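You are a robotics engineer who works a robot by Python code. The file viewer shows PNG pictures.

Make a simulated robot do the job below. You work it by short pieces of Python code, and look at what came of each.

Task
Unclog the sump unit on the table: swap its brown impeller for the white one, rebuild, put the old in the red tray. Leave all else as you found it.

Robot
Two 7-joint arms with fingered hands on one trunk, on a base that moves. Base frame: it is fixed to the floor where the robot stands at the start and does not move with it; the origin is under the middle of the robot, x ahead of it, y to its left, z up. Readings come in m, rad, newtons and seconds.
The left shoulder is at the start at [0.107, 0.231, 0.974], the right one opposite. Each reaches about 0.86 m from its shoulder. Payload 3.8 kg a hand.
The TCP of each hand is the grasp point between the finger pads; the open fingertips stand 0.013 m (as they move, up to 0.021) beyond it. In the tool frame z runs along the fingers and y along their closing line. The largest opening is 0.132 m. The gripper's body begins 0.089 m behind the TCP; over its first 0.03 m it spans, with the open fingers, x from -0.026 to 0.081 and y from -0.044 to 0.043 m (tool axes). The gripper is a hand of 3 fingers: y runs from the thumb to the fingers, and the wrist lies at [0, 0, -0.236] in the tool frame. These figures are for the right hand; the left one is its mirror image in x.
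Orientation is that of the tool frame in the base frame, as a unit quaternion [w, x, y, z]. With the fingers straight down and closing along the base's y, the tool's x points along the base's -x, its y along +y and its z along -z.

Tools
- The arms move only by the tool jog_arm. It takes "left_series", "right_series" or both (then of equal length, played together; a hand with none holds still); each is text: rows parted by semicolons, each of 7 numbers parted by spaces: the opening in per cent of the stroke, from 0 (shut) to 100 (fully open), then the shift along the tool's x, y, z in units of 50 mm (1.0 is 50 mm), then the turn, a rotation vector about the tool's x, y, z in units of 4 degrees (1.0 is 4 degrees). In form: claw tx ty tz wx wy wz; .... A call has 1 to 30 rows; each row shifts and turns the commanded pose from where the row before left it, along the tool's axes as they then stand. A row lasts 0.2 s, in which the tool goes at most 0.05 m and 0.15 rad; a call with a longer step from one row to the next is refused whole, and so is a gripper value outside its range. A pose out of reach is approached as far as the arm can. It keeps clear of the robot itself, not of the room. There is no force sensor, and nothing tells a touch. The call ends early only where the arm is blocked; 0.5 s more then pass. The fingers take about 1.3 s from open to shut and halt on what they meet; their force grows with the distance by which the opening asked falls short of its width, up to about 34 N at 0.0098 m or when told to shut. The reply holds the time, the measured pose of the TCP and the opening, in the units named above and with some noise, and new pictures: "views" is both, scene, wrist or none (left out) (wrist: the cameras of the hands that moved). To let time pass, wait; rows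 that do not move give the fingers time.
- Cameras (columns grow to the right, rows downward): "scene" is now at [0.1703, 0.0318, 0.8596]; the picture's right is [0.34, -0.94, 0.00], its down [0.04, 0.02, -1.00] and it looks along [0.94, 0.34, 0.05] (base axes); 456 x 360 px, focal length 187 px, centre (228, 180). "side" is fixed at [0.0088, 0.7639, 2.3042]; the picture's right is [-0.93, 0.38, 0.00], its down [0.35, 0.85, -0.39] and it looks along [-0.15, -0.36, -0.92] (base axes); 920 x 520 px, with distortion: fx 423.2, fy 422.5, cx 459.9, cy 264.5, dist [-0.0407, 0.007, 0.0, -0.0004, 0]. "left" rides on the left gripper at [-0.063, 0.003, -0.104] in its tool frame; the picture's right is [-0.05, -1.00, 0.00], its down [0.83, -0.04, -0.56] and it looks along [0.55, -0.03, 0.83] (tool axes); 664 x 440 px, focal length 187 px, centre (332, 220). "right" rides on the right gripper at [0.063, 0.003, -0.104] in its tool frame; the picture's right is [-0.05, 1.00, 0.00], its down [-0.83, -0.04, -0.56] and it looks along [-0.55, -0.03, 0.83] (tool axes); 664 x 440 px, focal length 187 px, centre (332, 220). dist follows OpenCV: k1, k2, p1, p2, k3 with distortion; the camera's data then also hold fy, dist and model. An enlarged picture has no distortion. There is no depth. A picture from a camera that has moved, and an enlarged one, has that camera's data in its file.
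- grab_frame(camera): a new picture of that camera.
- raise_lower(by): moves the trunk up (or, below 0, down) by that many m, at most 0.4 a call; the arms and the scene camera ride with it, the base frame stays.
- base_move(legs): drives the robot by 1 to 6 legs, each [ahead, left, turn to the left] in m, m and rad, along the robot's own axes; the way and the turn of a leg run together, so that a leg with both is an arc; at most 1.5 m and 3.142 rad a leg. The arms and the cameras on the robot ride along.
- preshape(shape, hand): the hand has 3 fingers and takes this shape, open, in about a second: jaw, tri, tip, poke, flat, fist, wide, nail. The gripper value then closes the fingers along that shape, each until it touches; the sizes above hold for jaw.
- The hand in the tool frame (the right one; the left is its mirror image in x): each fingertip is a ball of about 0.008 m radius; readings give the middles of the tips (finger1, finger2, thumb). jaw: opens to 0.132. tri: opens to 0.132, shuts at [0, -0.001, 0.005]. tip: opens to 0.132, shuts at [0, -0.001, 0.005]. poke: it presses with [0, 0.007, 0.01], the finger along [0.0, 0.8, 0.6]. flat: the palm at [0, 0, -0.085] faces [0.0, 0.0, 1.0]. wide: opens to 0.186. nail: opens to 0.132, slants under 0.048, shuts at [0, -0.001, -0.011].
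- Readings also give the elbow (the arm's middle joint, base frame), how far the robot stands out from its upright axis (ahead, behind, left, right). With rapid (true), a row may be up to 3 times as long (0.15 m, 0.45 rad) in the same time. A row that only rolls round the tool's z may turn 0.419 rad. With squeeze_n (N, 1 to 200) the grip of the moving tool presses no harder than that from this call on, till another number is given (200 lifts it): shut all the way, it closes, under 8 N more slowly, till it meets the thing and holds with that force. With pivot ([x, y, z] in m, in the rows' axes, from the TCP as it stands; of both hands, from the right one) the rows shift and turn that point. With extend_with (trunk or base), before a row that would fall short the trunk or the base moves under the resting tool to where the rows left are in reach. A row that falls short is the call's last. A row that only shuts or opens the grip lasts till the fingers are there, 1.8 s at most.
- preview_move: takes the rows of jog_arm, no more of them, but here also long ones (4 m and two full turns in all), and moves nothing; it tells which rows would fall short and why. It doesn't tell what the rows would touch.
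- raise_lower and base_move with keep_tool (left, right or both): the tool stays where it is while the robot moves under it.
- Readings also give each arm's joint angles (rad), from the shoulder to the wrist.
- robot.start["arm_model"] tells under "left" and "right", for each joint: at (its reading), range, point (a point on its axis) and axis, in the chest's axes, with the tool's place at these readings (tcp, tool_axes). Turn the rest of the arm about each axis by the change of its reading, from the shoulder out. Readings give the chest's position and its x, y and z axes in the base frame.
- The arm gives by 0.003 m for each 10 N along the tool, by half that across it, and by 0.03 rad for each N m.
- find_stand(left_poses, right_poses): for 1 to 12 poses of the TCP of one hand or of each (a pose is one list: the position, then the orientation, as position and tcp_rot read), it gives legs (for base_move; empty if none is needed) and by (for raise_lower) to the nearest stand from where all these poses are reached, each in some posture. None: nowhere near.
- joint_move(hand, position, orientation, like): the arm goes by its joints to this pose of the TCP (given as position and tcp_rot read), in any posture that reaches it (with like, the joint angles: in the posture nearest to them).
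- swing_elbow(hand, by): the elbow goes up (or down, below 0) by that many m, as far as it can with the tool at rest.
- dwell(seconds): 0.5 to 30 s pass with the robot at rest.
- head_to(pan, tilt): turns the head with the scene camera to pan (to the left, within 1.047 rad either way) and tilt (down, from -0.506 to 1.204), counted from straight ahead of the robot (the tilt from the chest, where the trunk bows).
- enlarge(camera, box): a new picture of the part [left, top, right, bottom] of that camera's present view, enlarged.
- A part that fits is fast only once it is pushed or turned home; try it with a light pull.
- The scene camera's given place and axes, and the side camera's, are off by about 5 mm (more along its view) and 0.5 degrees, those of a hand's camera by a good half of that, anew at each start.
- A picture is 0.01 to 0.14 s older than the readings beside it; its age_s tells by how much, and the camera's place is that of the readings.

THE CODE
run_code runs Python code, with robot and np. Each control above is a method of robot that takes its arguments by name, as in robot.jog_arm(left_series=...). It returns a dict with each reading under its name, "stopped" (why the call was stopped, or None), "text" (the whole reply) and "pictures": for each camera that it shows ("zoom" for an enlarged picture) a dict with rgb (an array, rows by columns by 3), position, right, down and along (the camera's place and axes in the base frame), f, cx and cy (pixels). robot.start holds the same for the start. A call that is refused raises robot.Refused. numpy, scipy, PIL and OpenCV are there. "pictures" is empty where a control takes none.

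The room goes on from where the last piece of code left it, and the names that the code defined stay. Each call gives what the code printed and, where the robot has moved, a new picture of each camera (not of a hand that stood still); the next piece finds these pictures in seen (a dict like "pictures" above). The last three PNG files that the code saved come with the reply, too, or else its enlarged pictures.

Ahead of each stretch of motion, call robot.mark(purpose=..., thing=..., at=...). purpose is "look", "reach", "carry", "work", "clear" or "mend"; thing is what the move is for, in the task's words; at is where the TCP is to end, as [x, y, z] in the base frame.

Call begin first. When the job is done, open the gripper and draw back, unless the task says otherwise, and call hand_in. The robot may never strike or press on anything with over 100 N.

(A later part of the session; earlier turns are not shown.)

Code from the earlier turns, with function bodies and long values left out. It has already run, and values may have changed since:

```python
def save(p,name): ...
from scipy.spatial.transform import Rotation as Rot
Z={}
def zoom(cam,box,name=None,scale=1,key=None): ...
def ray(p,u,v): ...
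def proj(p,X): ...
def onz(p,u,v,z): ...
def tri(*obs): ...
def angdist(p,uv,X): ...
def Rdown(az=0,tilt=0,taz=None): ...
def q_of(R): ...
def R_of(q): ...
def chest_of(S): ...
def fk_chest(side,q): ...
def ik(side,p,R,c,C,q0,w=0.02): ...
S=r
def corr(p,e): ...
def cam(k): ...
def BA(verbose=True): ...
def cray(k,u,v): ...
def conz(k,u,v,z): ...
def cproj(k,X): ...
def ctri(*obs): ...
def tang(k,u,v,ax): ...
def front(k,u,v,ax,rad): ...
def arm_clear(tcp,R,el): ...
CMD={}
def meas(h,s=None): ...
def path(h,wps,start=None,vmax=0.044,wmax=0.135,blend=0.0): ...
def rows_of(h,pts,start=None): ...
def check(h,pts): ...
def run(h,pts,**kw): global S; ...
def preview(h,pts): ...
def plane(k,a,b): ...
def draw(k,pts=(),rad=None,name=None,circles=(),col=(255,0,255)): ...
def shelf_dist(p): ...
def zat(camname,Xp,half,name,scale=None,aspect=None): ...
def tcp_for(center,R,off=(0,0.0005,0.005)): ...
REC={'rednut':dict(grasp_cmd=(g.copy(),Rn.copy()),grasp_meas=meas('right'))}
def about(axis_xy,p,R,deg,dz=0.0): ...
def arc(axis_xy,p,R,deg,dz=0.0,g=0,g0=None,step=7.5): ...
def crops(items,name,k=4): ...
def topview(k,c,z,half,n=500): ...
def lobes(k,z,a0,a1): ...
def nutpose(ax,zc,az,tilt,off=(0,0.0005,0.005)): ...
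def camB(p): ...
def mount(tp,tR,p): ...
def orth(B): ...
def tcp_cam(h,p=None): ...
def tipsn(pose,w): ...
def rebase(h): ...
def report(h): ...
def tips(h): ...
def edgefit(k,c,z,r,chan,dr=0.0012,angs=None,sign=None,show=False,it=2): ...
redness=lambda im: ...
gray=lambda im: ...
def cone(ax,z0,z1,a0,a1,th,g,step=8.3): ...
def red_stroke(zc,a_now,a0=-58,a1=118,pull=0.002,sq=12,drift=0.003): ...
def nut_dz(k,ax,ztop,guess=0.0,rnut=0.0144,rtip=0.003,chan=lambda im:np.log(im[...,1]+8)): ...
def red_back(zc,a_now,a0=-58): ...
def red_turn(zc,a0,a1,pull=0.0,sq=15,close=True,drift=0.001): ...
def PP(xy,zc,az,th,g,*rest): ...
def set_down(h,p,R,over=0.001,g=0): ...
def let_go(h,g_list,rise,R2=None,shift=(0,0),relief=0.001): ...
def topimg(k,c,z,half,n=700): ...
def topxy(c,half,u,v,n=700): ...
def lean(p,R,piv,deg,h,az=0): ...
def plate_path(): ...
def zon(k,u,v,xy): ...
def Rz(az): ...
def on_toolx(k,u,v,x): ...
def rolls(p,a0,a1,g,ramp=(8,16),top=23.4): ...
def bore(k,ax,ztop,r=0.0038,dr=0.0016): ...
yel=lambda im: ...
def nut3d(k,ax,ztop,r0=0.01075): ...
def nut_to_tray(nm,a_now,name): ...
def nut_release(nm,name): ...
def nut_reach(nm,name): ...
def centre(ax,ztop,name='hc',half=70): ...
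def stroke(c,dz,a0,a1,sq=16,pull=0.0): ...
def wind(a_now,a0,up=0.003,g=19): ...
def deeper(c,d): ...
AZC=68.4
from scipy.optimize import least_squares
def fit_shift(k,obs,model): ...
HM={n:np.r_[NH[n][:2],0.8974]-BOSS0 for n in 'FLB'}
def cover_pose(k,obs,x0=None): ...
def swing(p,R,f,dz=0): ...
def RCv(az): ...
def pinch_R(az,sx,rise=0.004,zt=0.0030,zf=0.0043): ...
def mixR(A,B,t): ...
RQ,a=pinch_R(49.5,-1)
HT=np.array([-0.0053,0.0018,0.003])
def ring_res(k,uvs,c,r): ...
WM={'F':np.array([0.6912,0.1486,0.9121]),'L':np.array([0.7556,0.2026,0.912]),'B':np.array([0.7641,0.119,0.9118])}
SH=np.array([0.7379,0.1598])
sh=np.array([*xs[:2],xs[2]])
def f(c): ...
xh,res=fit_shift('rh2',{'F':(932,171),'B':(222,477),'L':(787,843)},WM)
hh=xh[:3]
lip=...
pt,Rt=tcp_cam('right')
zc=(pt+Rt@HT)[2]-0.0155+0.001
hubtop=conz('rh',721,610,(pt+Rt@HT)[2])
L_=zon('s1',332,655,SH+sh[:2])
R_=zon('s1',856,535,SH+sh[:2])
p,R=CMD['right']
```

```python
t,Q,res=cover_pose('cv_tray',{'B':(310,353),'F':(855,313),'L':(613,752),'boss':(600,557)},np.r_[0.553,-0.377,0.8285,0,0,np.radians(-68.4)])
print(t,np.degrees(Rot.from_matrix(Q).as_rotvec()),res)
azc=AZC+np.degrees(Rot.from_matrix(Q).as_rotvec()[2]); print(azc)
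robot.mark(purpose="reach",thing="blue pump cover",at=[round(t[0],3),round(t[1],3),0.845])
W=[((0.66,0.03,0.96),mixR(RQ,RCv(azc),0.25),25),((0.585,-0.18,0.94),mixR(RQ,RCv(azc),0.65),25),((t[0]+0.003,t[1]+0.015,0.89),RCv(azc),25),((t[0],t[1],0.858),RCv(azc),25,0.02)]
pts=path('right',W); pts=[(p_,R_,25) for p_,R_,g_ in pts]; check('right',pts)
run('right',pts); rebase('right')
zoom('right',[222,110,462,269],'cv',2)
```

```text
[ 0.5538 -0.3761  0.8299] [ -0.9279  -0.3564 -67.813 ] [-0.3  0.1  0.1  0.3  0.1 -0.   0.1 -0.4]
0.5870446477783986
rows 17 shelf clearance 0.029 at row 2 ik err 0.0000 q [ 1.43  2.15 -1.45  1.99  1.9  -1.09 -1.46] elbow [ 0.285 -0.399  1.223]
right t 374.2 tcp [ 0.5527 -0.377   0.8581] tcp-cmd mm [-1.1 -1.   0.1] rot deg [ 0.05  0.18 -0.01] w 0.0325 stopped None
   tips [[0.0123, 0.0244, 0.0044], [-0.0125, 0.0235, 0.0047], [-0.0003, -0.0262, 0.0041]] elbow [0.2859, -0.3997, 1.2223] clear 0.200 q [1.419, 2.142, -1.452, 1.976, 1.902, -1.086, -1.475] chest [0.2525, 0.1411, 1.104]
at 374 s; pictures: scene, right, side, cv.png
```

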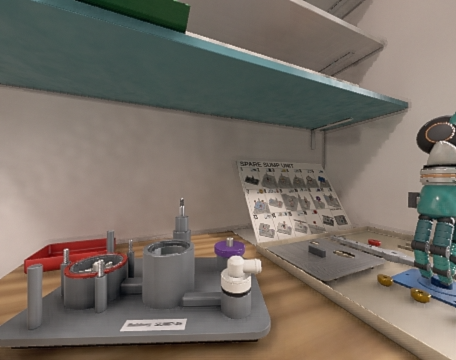

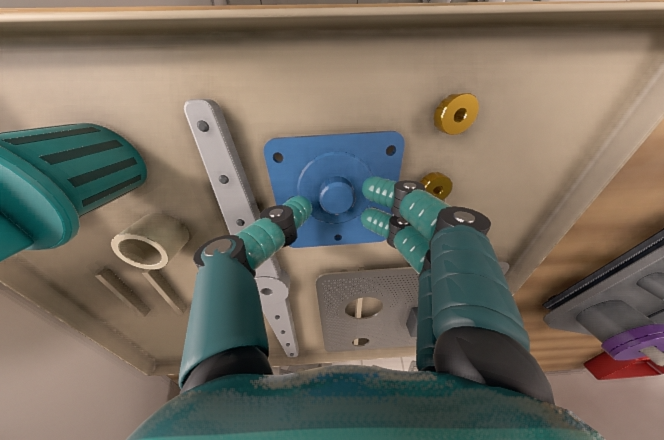

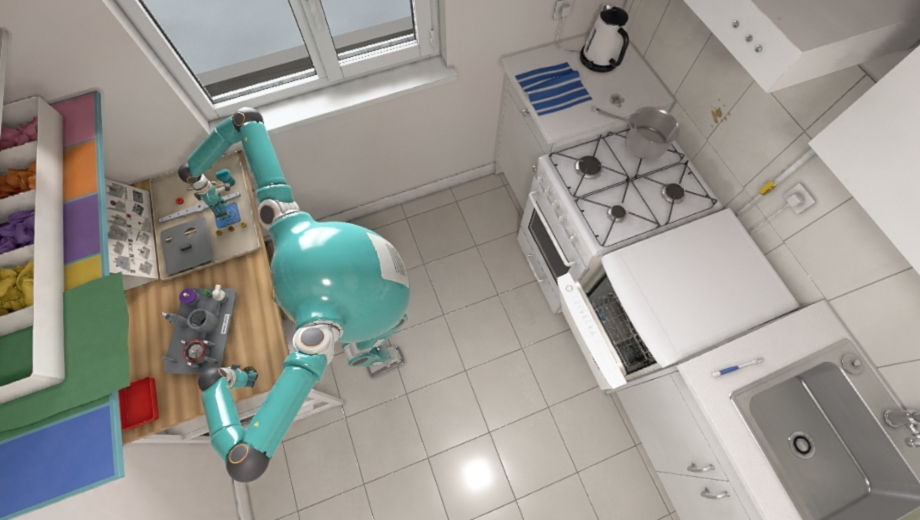

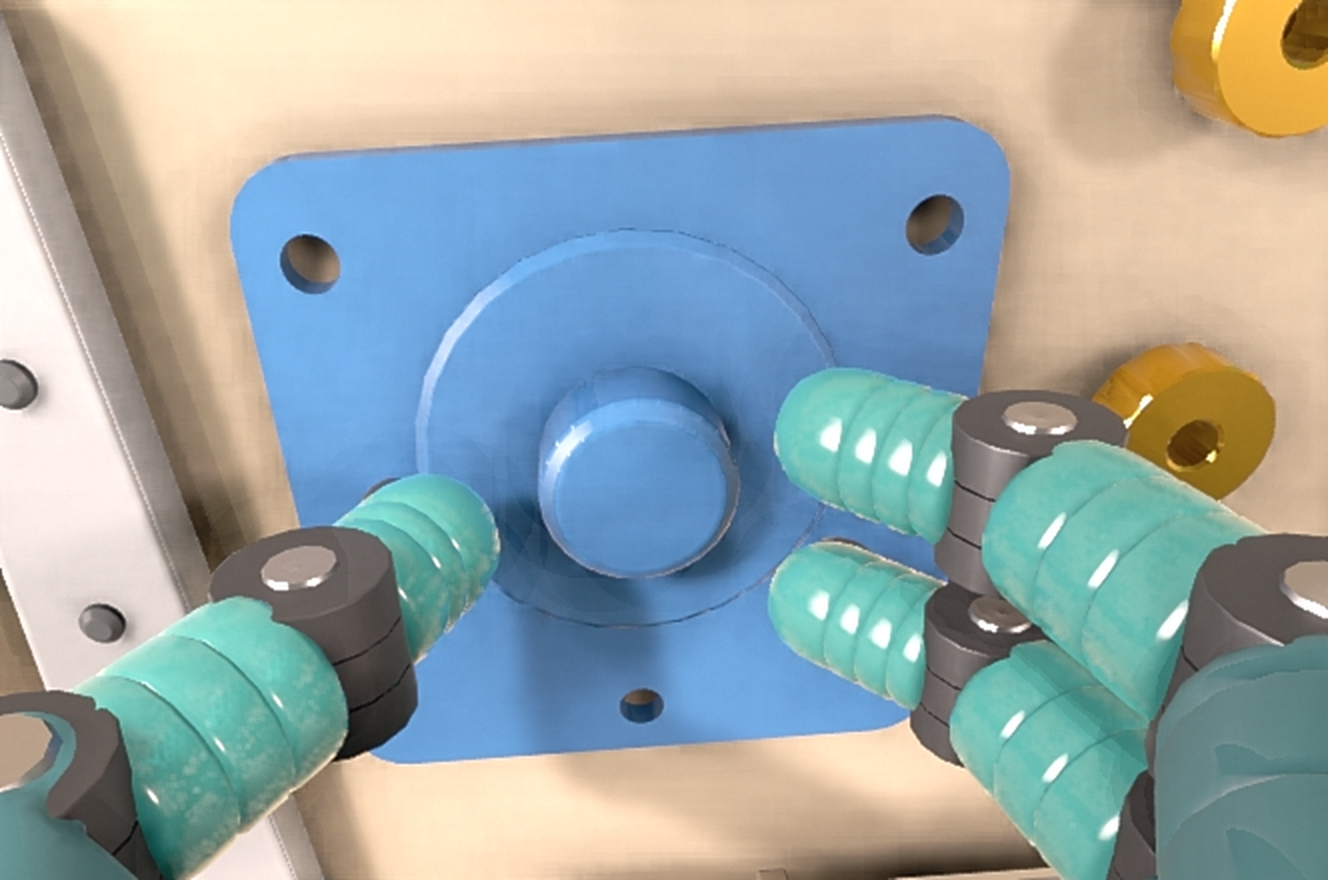

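```python
t0,Q0,res=cover_pose('cv_ref',{'B':(293,300),'F':(968,256),'L':(650,754),'boss':(649,551)},np.r_[0.739,0.157,0.922,0,0,0]); 
p0,R0=REC['cover']['up']; relp=R0.T@(t0-p0); relR=R0.T@Q0; print(res,relp,np.degrees(Rot.from_matrix(Q0).as_rotvec()))
t,Q,res=cover_pose('cv',{'B':(310,264),'F':(935,224),'L':(642,705),'boss':(639,496)},np.r_[0.553,-0.377,0.8285,0,0,np.radians(-68.4)])
print(t,np.degrees(Rot.from_matrix(Q).as_rotvec()),res)
azc=AZC+np.degrees(Rot.from_matrix(Q).as_rotvec()[2]); R=RCv(azc)
pg=t-R@relp+[0,0,-0.0008]; print(pg)
run('right',[(pg+[0,0,0.005],R,25),(pg,R,25),(pg,R,20),(pg,R,0)],squeeze_n=12)
zoom('right',[222,110,462,269],'cv0',2)
robot.mark(purpose="carry",thing="blue pump cover",at=[0.738,0.158,0.914])
run('right',path('right',[(pg+[0,0,0.004],R,0,0.002),(pg+[0,0,0.016],R,0,0.006)]))
zoom('right',[222,110,462,269],'cv',2)
```

```text
[-0.1 -0.  -0.   0.1  0.1 -0.   0.  -0.1] [-0.0003  0.001   0.0154] [-1.2757 -0.6172 -0.1689]
[ 0.5523 -0.3754  0.8309] [ -0.7431  -0.2647 -67.766 ] [ 0.1 -1.2 -0.9 -0.2  0.7 -0.1  0.2  1.5]
[ 0.552  -0.3772  0.8454]
right t 375.9 tcp [ 0.5521 -0.3766  0.8453] tcp-cmd mm [ 0.1  0.7 -0.1] rot deg [-0.13  0.15  0.05] w 0.0297 stopped None
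   tips [[0.0114, 0.0202, 0.0042], [-0.0122, 0.022, 0.0046], [0.0006, -0.0228, 0.0033]] elbow [0.2909, -0.3976, 1.2224] clear 0.209 q [1.401, 2.128, -1.47, 1.979, 1.883, -1.047, -1.464] chest [0.2526, 0.1412, 1.104]
right t 377.2 tcp [ 0.5517 -0.3766  0.8617] tcp-cmd mm [-0.3  0.6  0.2] rot deg [-0.04  0.21 -0.14] w 0.014 stopped None
   tips [[0.0118, 0.0153, 0.0056], [-0.0122, 0.0139, 0.0043], [-0.0001, -0.0149, 0.0037]] elbow [0.2819, -0.398, 1.2267] clear 0.198 q [1.415, 2.152, -1.438, 1.983, 1.908, -1.093, -1.471] chest [0.2526, 0.1411, 1.104]
at 377 s; pictures: scene, right, side, cv0.png, cv.png
```

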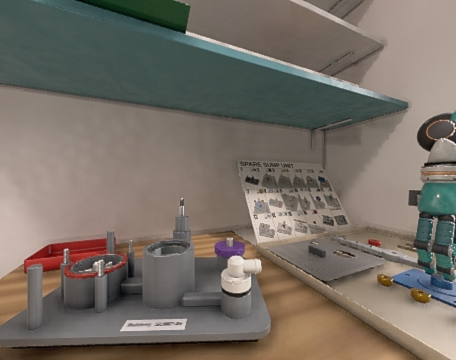

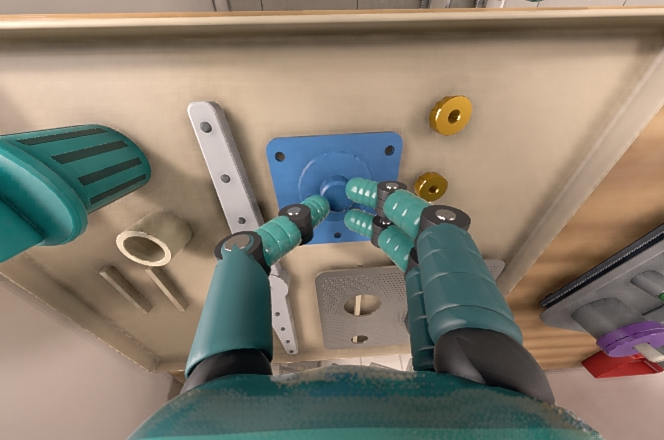

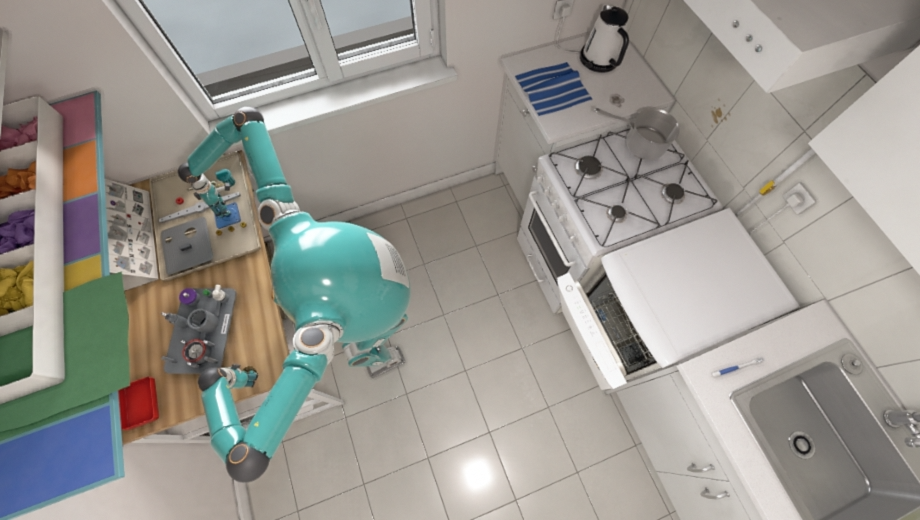

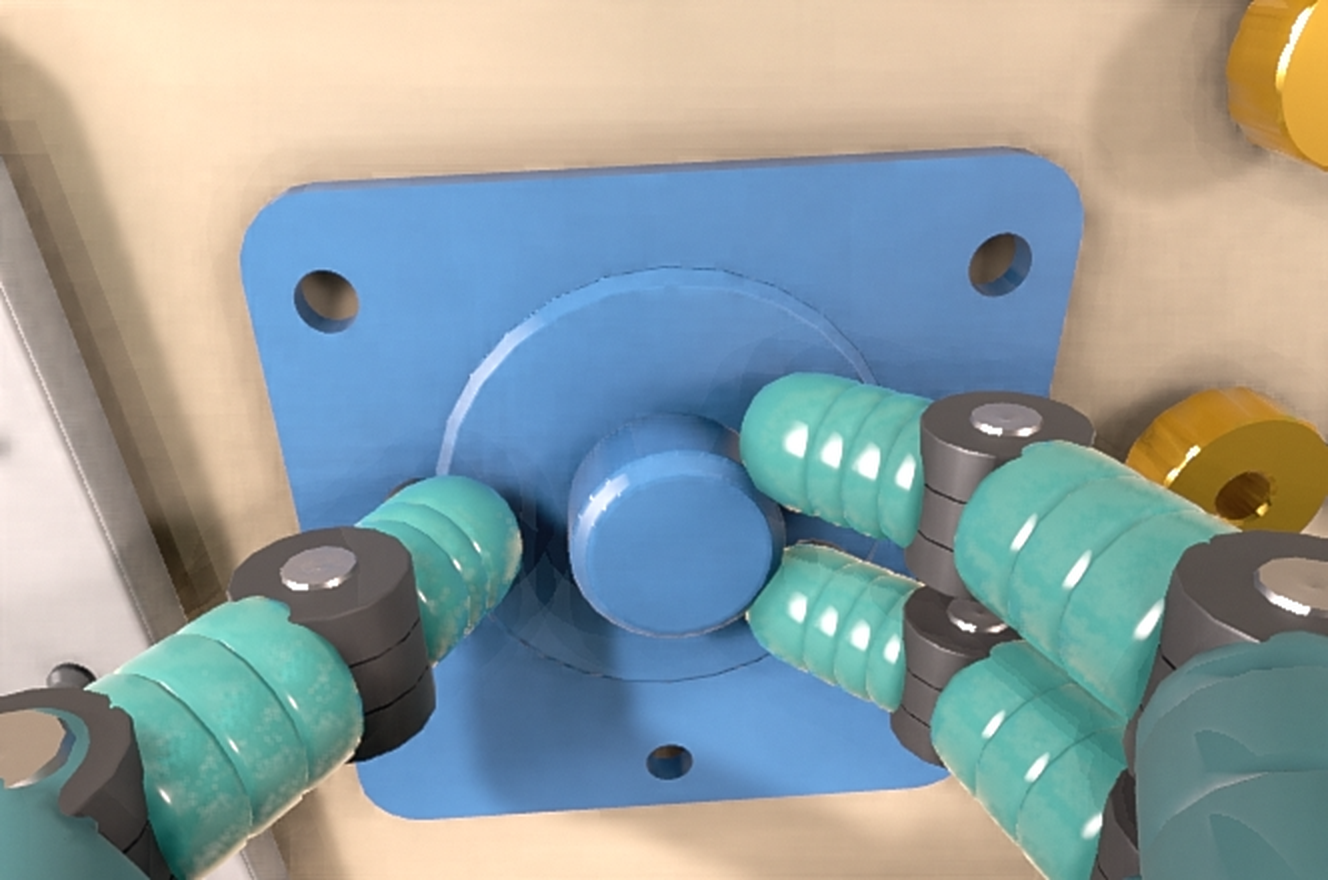

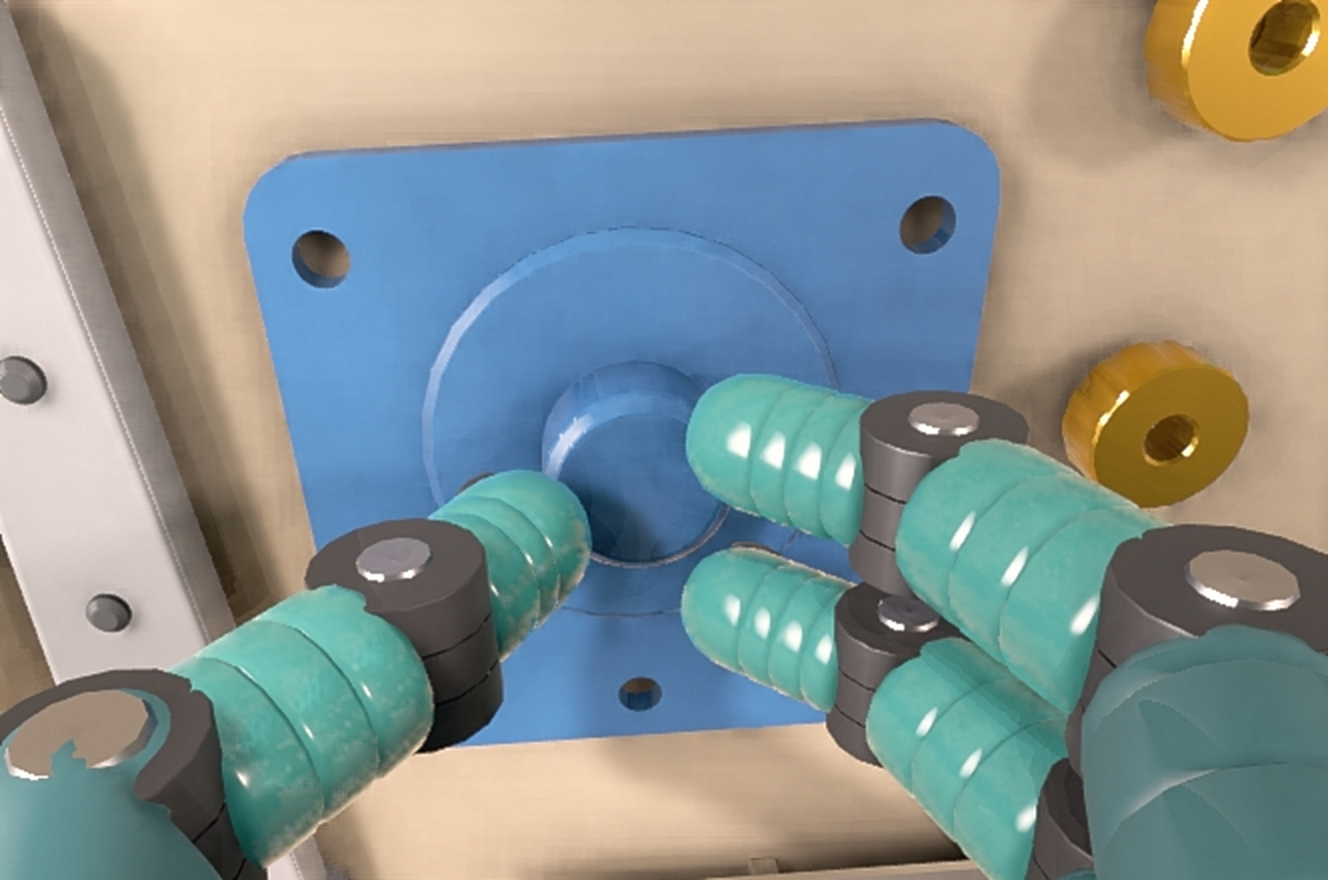

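```python
import inspect
zoom('right',[222,110,462,269],'cv',2)
print(tcp_cam('right'))
```

```text
(array([ 0.5518, -0.3765,  0.8616]), array([[-1.    , -0.0085, -0.0043],
       [-0.0088,  0.9986,  0.0516],
       [ 0.0038,  0.0516, -0.9987]]))
at 378 s; pictures: cv.png
```

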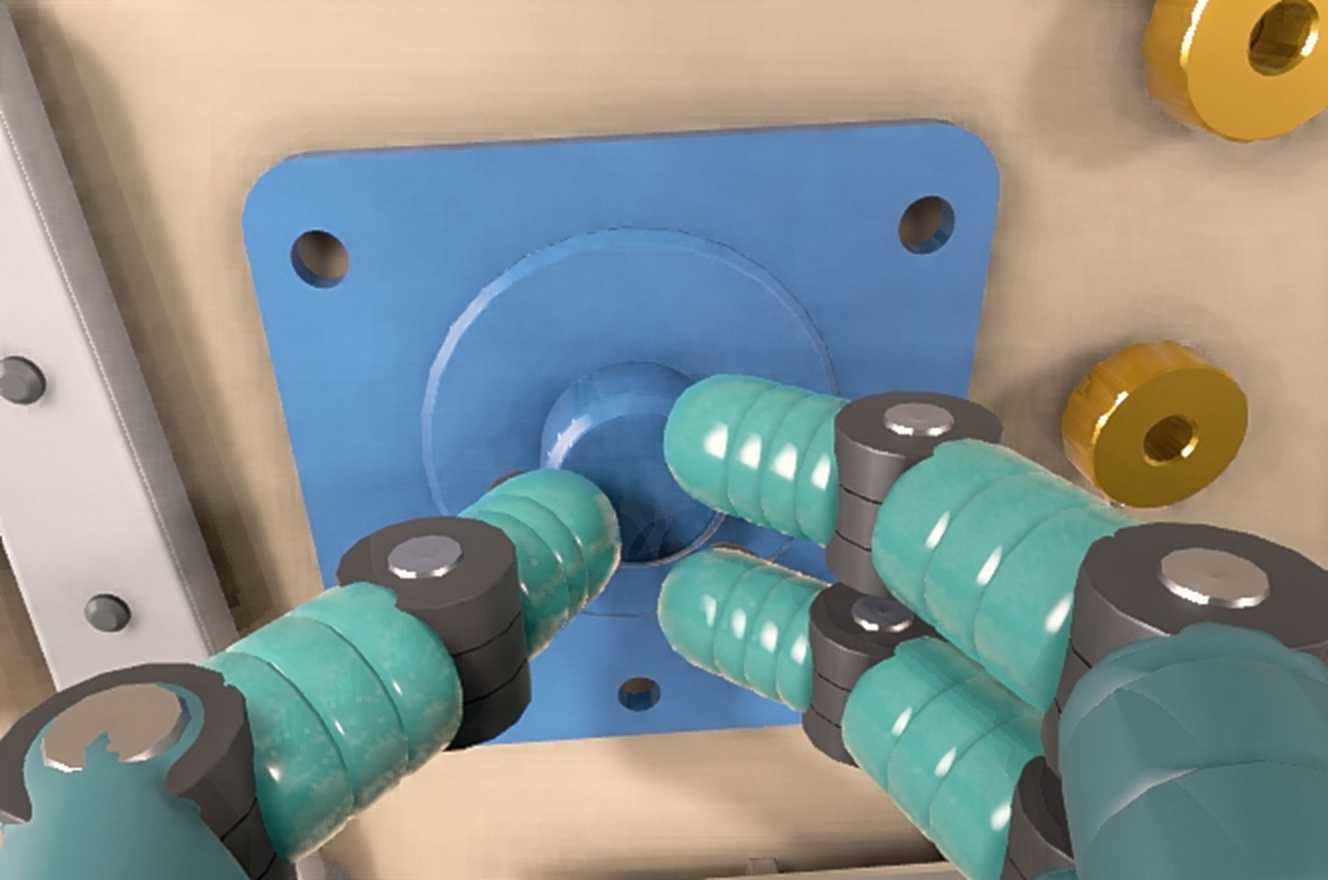

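```python
obs={'B':(320,259),'F':(927,224),'L':(639,694)}
x0=np.r_[0.552,-0.376,0.830,0,0,np.radians(-68.4)]
t,Rc,res=cover_pose('cv',obs,x0); print(t,Rot.from_matrix(Rc).as_euler('xyz',degrees=True),res)
# constrained flat
P=np.array([HM[n] for n in obs]); U=np.array([obs[n] for n in obs],float)
f=lambda x:(cproj('cv',P@Rot.from_euler('z',x[3]).as_matrix().T+x[:3])-U).ravel()
r=least_squares(f,[0.552,-0.376,0.830,np.radians(-68.4)],x_scale=[1e-3]*3+[1e-2]); print(r.x[:3],np.degrees(r.x[3]),np.round(r.fun,1))
t=r.x[:3]; azc=68.4+np.degrees(r.x[3]); pg=t-RCv(azc)@relp; print(azc,pg)
t2,R2,res2=cover_pose('cv_ref',{'B':(293,300),'F':(968,256),'L':(650,754)},np.r_[0.738,0.158,0.923,0,0,0])
pc,Rr=tcp_cam('right',Z['cv_ref']); print('ref rel',Rr.T@(t2-pc),Rot.from_matrix(R2).as_euler('xyz',degrees=True))
print(S['right_fingertips'],S.get('right_opening'))
```

```text
[ 0.5519 -0.3745  0.8311] [ -1.7213  -2.8468 -68.7114] [-0. -0. -0.  0. -0. -0.]
[ 0.5521 -0.3748  0.8305] -68.06913753856135 [-0.4 -1.1 -0.8  0.8  1.5  0.4]
0.33086246143865594 [ 0.5518 -0.3766  0.8458]
ref rel [-0.0003  0.001   0.0154] [-1.3409 -0.7853 -0.2023]
[[0.0118, 0.0153, 0.0056], [-0.0122, 0.0139, 0.0043], [-0.0001, -0.0149, 0.0037]] None
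at 378 s; pictures: none, as the robot has not moved
```

```python
robot.mark(purpose="mend",thing="blue pump cover",at=[float(v) for v in np.round(pg,4)])
rebase('right'); p,R=CMD['right']; Rg=RCv(azc); pg2=pg+[0,0,0.0004]
pts=[(p,R,26),(pg2+[0,0,0.008],Rg,26),(pg2+[0,0,0.002],Rg,26),(pg2,Rg,26),(pg2,Rg,0)]
run('right',pts,squeeze_n=12)
print(S['text'])
zoom('right',[222,110,462,269],'cv',2); print(tcp_cam('right')[0])
```

```text
right t 379.9 tcp [ 0.5523 -0.3759  0.8465] tcp-cmd mm [0.5 0.7 0.3] rot deg [-0.01  0.18  0.28] w 0.0262 stopped None
   tips [[0.0124, 0.0184, 0.0065], [-0.0121, 0.02, 0.0048], [0.0, -0.0252, 0.0034]] elbow [0.2898, -0.3985, 1.2191] clear 0.208 q [1.395, 2.128, -1.459, 1.979, 1.89, -1.051, -1.466] chest [0.2526, 0.1412, 1.104]
t: 379.9
left_position: [0.5898, 0.304, 0.8811]
left_tcp_rot: [-0.044, -0.412, 0.905, -0.102]
left_width: 0.0062
left_shape: jaw
left_fingertips: [[-0.0124, 0.0068, 0.0042], [0.0127, 0.0109, 0.0053], [-0.0001, -0.011, 0.0031]]
left_joint angles: [2.244, 1.429, -1.909, 2.354, -1.4, 0.946, 0.546]
left_elbow: [0.4845, 0.6153, 1.2231]
right_position: [0.5535, -0.3782, 0.8465]
right_tcp_rot: [0.0, -0.006, 1.0, 0.027]
right_width: 0.0262
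right_shape: jaw
right_fingertips: [[0.0124, 0.0184, 0.0065], [-0.0121, 0.02, 0.0048], [0.0, -0.0252, 0.0034]]
right_joint angles: [1.395, 2.128, -1.459, 1.979, 1.89, -1.051, -1.466]
right_elbow: [0.2898, -0.3985, 1.2191]
right joints allow a turn about the tool's z of: [4.538, -1.571]
trunk travel left (down, up): [-0.403, 0.078]
robot x, y, heading: [0.2174, 0.1408, 0.0]
stands out: [0.433, 0.28, 0.547, 0.611]
chest position: [0.2526, 0.1412, 1.104]
chest axes: [[0.9184, 0.0028, -0.3956], [-0.0031, 1.0, -0.0001], [0.3956, 0.0013, 0.9184]]
head pan, tilt: [-0.422, 0.002]
[ 0.5523 -0.3759  0.8465]
at 380 s; pictures: scene, right, side, cv.png
```

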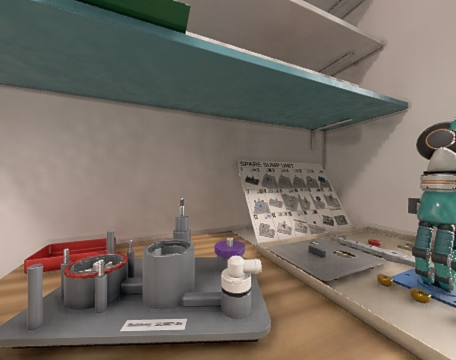

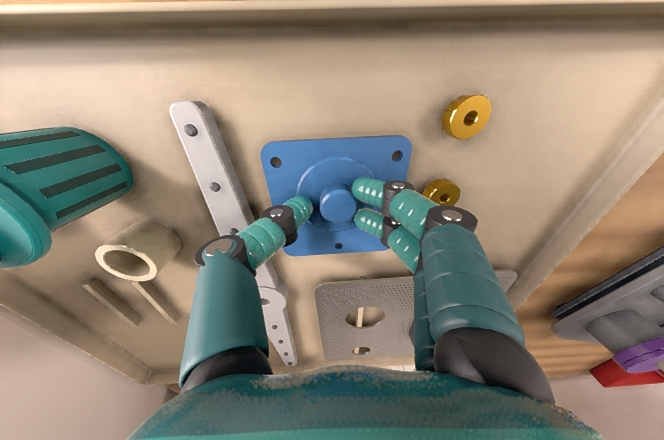

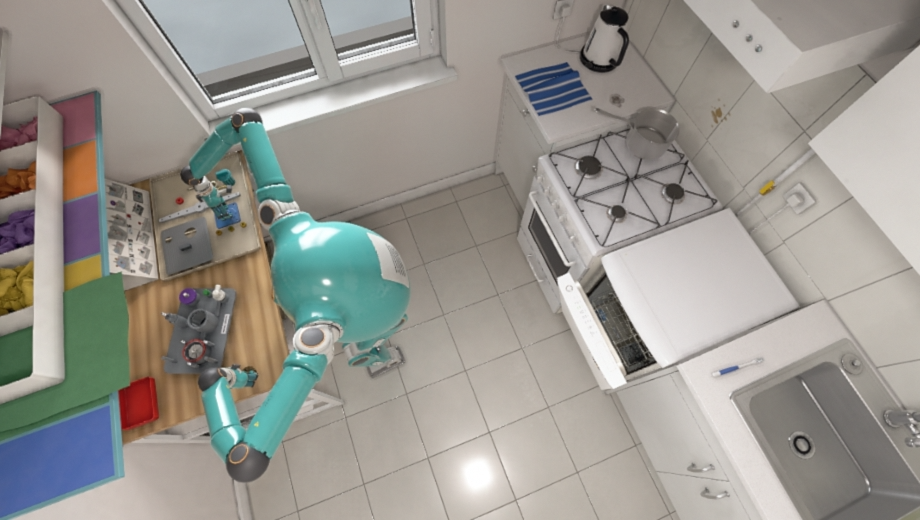

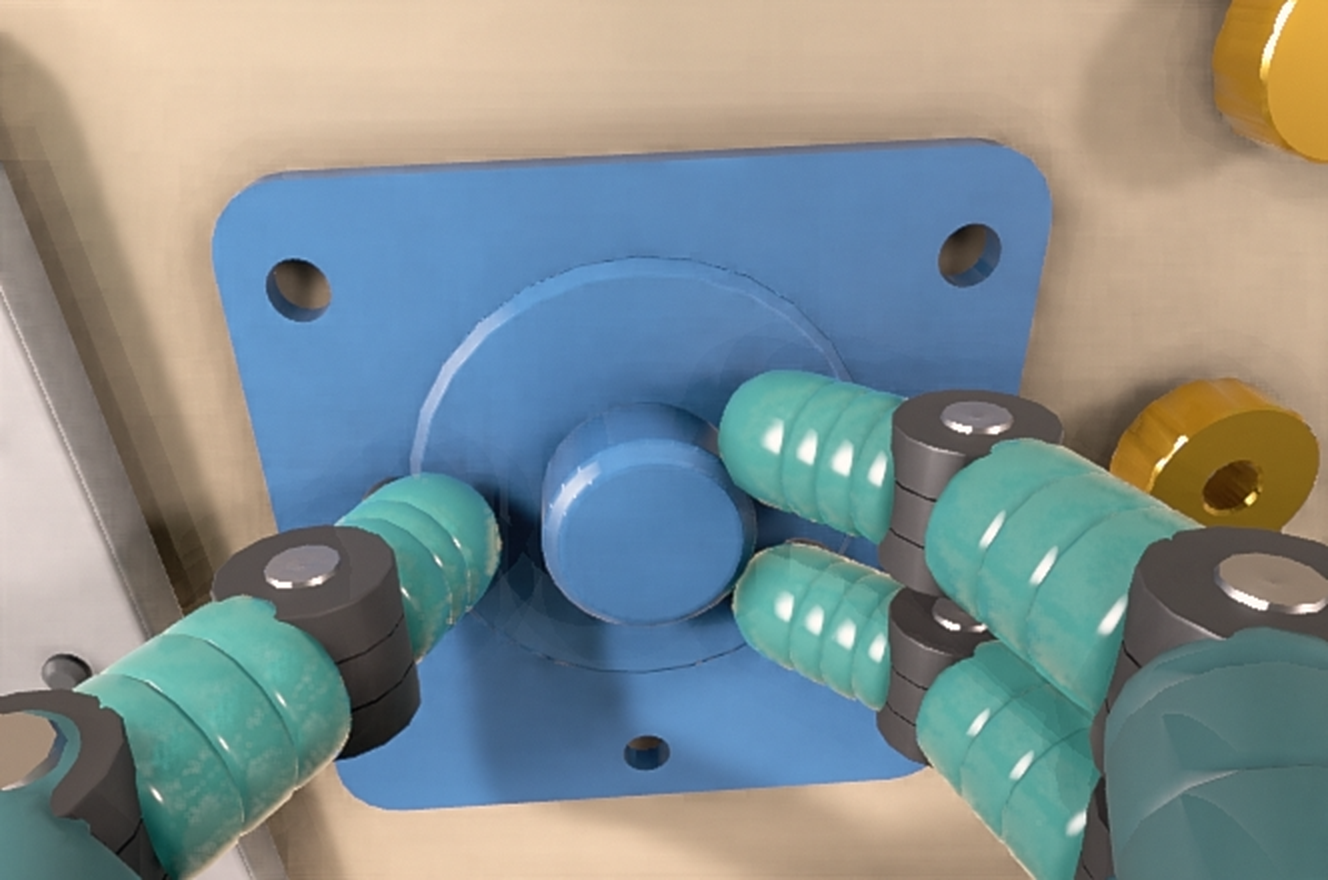

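```python
S=robot.dwell(seconds=0.8); print(S['right_width'],S['right_fingertips'],S['t'] if 't' in S else '')
zoom('right',[222,110,462,269],'cv',2); print(tcp_cam('right')[0])
```

```text
0.0228 [[0.0121, 0.0147, 0.004], [-0.0117, 0.0157, 0.0052], [-0.001, -0.0197, 0.0023]] 380.6
[ 0.5522 -0.3763  0.8461]
at 381 s; pictures: scene, right, side, cv.png
```

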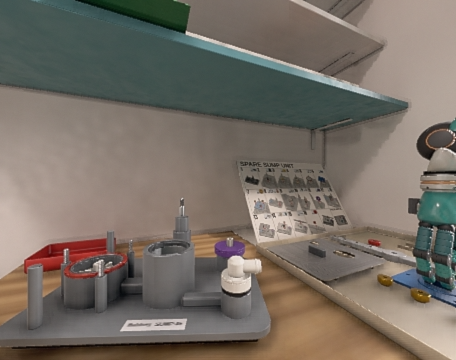

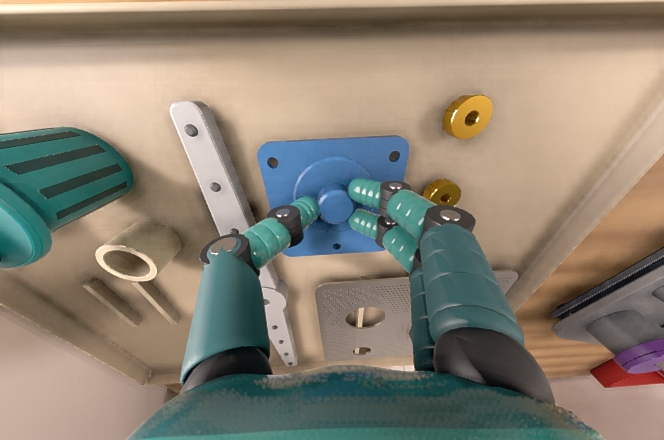

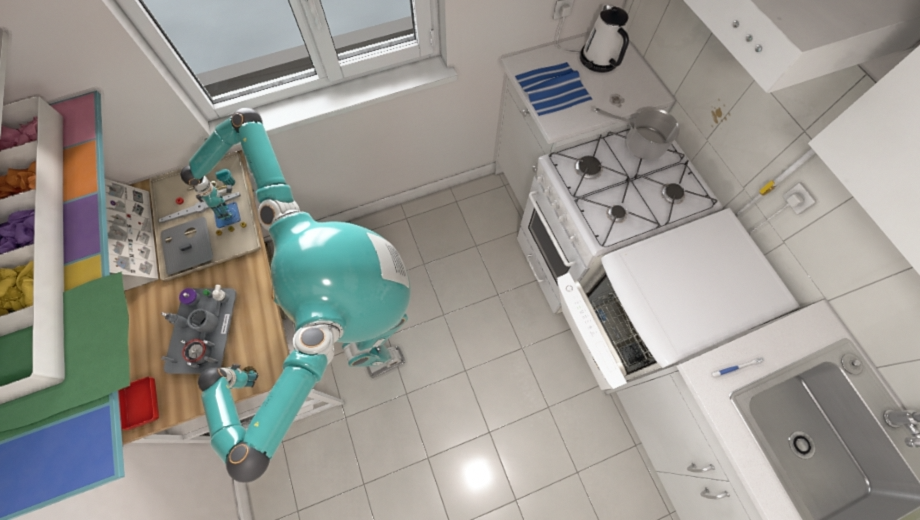

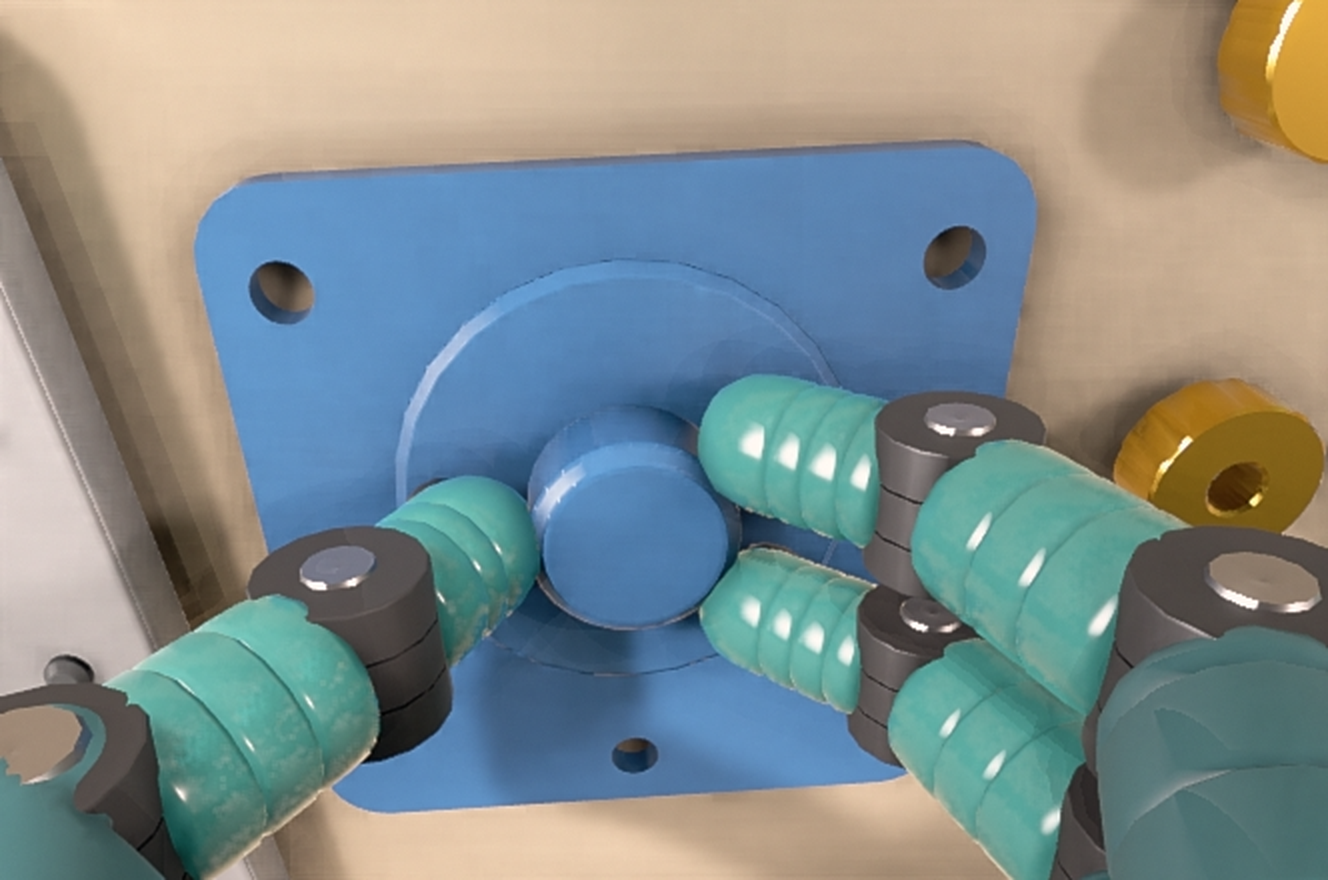

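```python
robot.mark(purpose="carry",thing="blue pump cover",at=[0.738,0.158,0.914])
p,R=CMD['right']
run('right',path('right',[(p+[0,0,0.004],R,0,0.004),(p+[0,0,0.03],R,0,0.013)]))
zoom('right',[222,110,462,269],'cv',2); print(tcp_cam('right')[0])
W=[((0.575,-0.30,0.945),RCv(8),0),((0.63,-0.12,0.985),RCv(28),0),((0.69,0.06,0.985),RCv(52),0),((0.732,0.150,0.962),RCv(66),0),((0.7385,0.158,0.945),RCv(68.4),0,0.012)]
pts=path('right',W); check('right',pts)
```

```text
right t 381.8 tcp [ 0.5529 -0.377   0.8762] tcp-cmd mm [ 1.1 -0.4 -0. ] rot deg [0.02 0.17 0.26] w 0.0207 stopped None
   tips [[0.0121, 0.0157, 0.005], [-0.0127, 0.015, 0.0051], [-0.001, -0.0197, 0.0023]] elbow [0.2788, -0.3926, 1.2292] clear 0.188 q [1.419, 2.166, -1.401, 1.977, 1.927, -1.133, -1.48] chest [0.2527, 0.141, 1.104]
[ 0.5529 -0.377   0.8762]
rows 18 shelf clearance 0.008 at row 13 ik err 0.0002 q [ 1.97  0.58 -1.16  1.37  1.65 -1.72 -1.53] elbow [ 0.622 -0.113  1.136]
at 382 s; pictures: scene, right, side, cv.png
```

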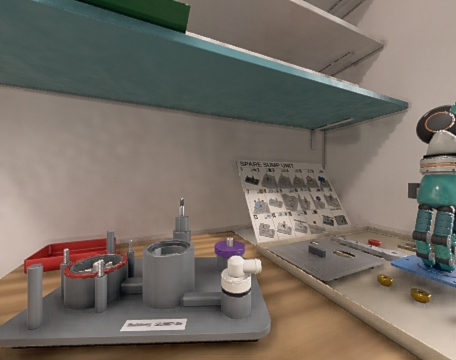

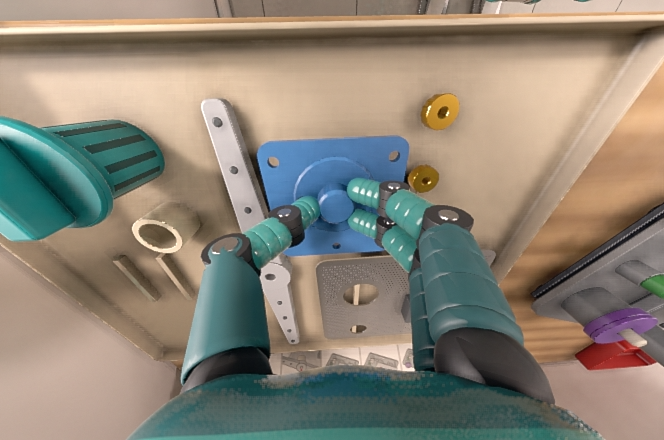

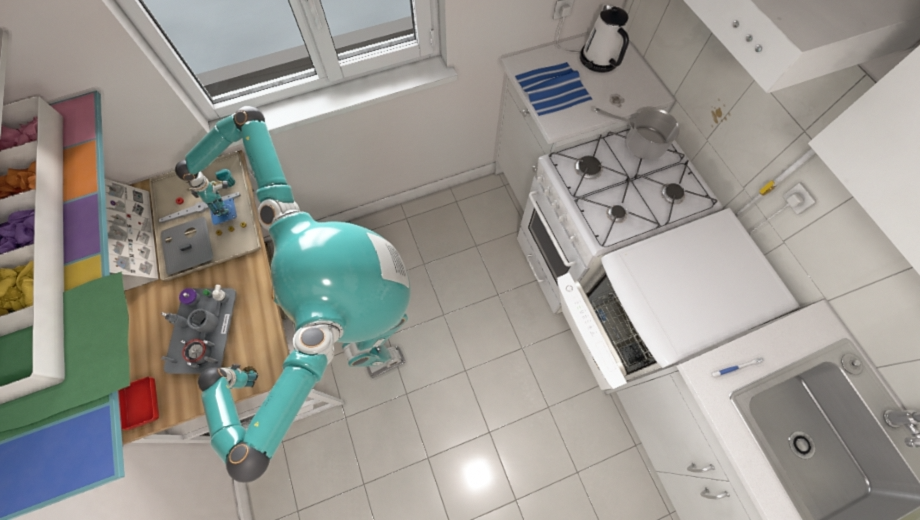

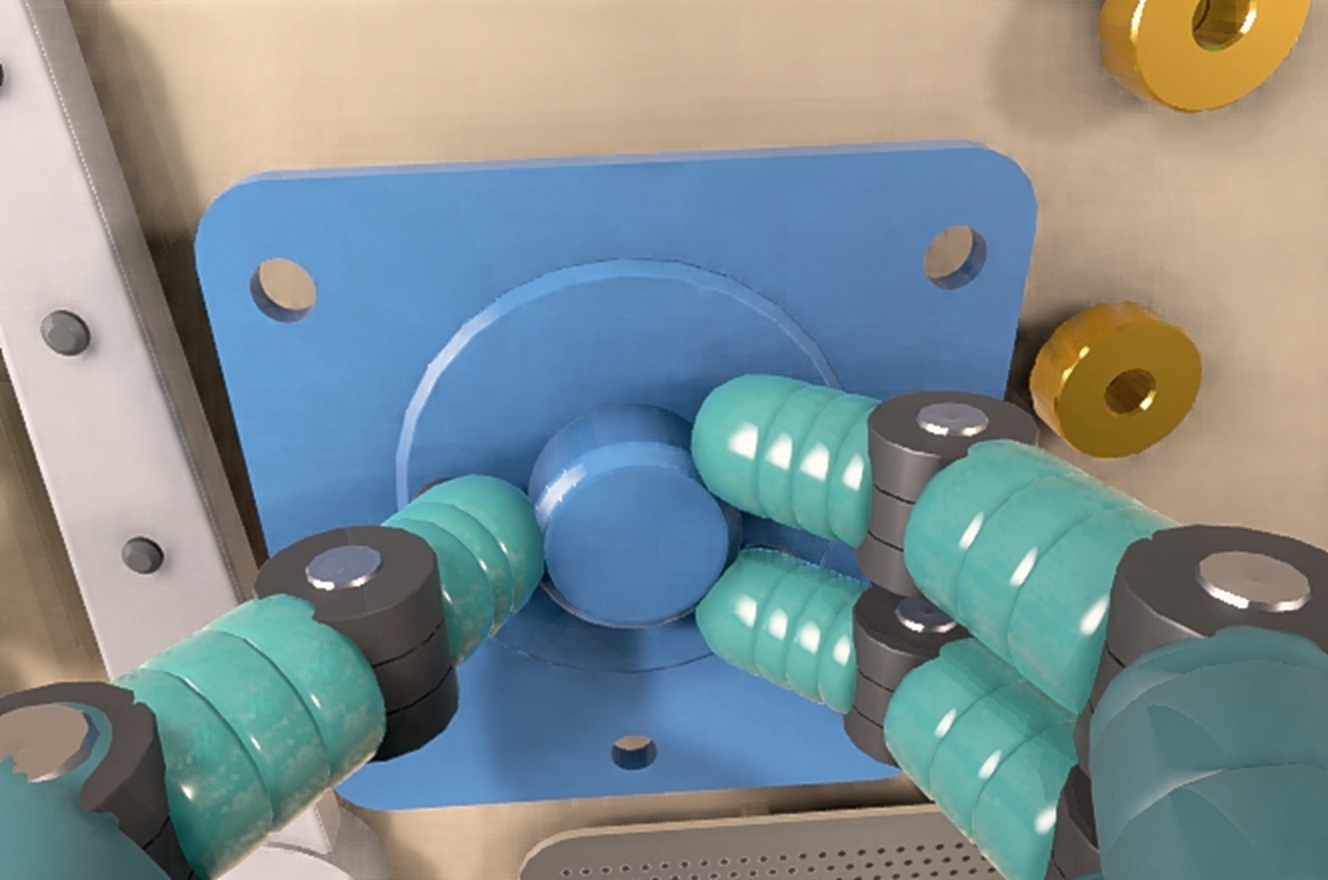

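```python
W=[((0.575,-0.29,0.94),RCv(8),0),((0.625,-0.12,0.968),RCv(28),0),((0.665,0.05,0.968),RCv(50),0),((0.715,0.138,0.958),RCv(64),0),((0.7375,0.158,0.944),RCv(68.4),0,0.014)]
pts=path('right',W); assert check('right',pts)>0.015
run('right',pts)
zoom('right',[222,110,462,269],'cv',2); print(tcp_cam('right'))
zat('scene',np.array([0.735,0.158,0.915]),45,'sc')
```

```text
rows 18 shelf clearance 0.021 at row 14 ik err 0.0000 q [ 1.98  0.58 -1.17  1.38  1.66 -1.71 -1.53] elbow [ 0.622 -0.114  1.136]
right t 385.7 tcp [0.7346 0.1596 0.9441] tcp-cmd mm [-2.9  1.6  0.1] rot deg [ 0.06 -0.27  0.05] w 0.0199 stopped None
   tips [[0.0117, 0.0143, 0.0049], [-0.0127, 0.015, 0.0051], [0.0, -0.0191, 0.0033]] elbow [0.6213, -0.1135, 1.1404] clear 0.033 q [2.004, 0.592, -1.203, 1.377, 1.681, -1.686, -1.531] chest [0.251, 0.1399, 1.1027]
(array([0.7346, 0.1596, 0.9441]), array([[-0.3673, -0.9291, -0.044 ],
       [-0.9301,  0.3667,  0.0202],
       [-0.0027,  0.0483, -0.9988]]))
at 386 s; pictures: scene, right, side, cv.png, sc.png
```

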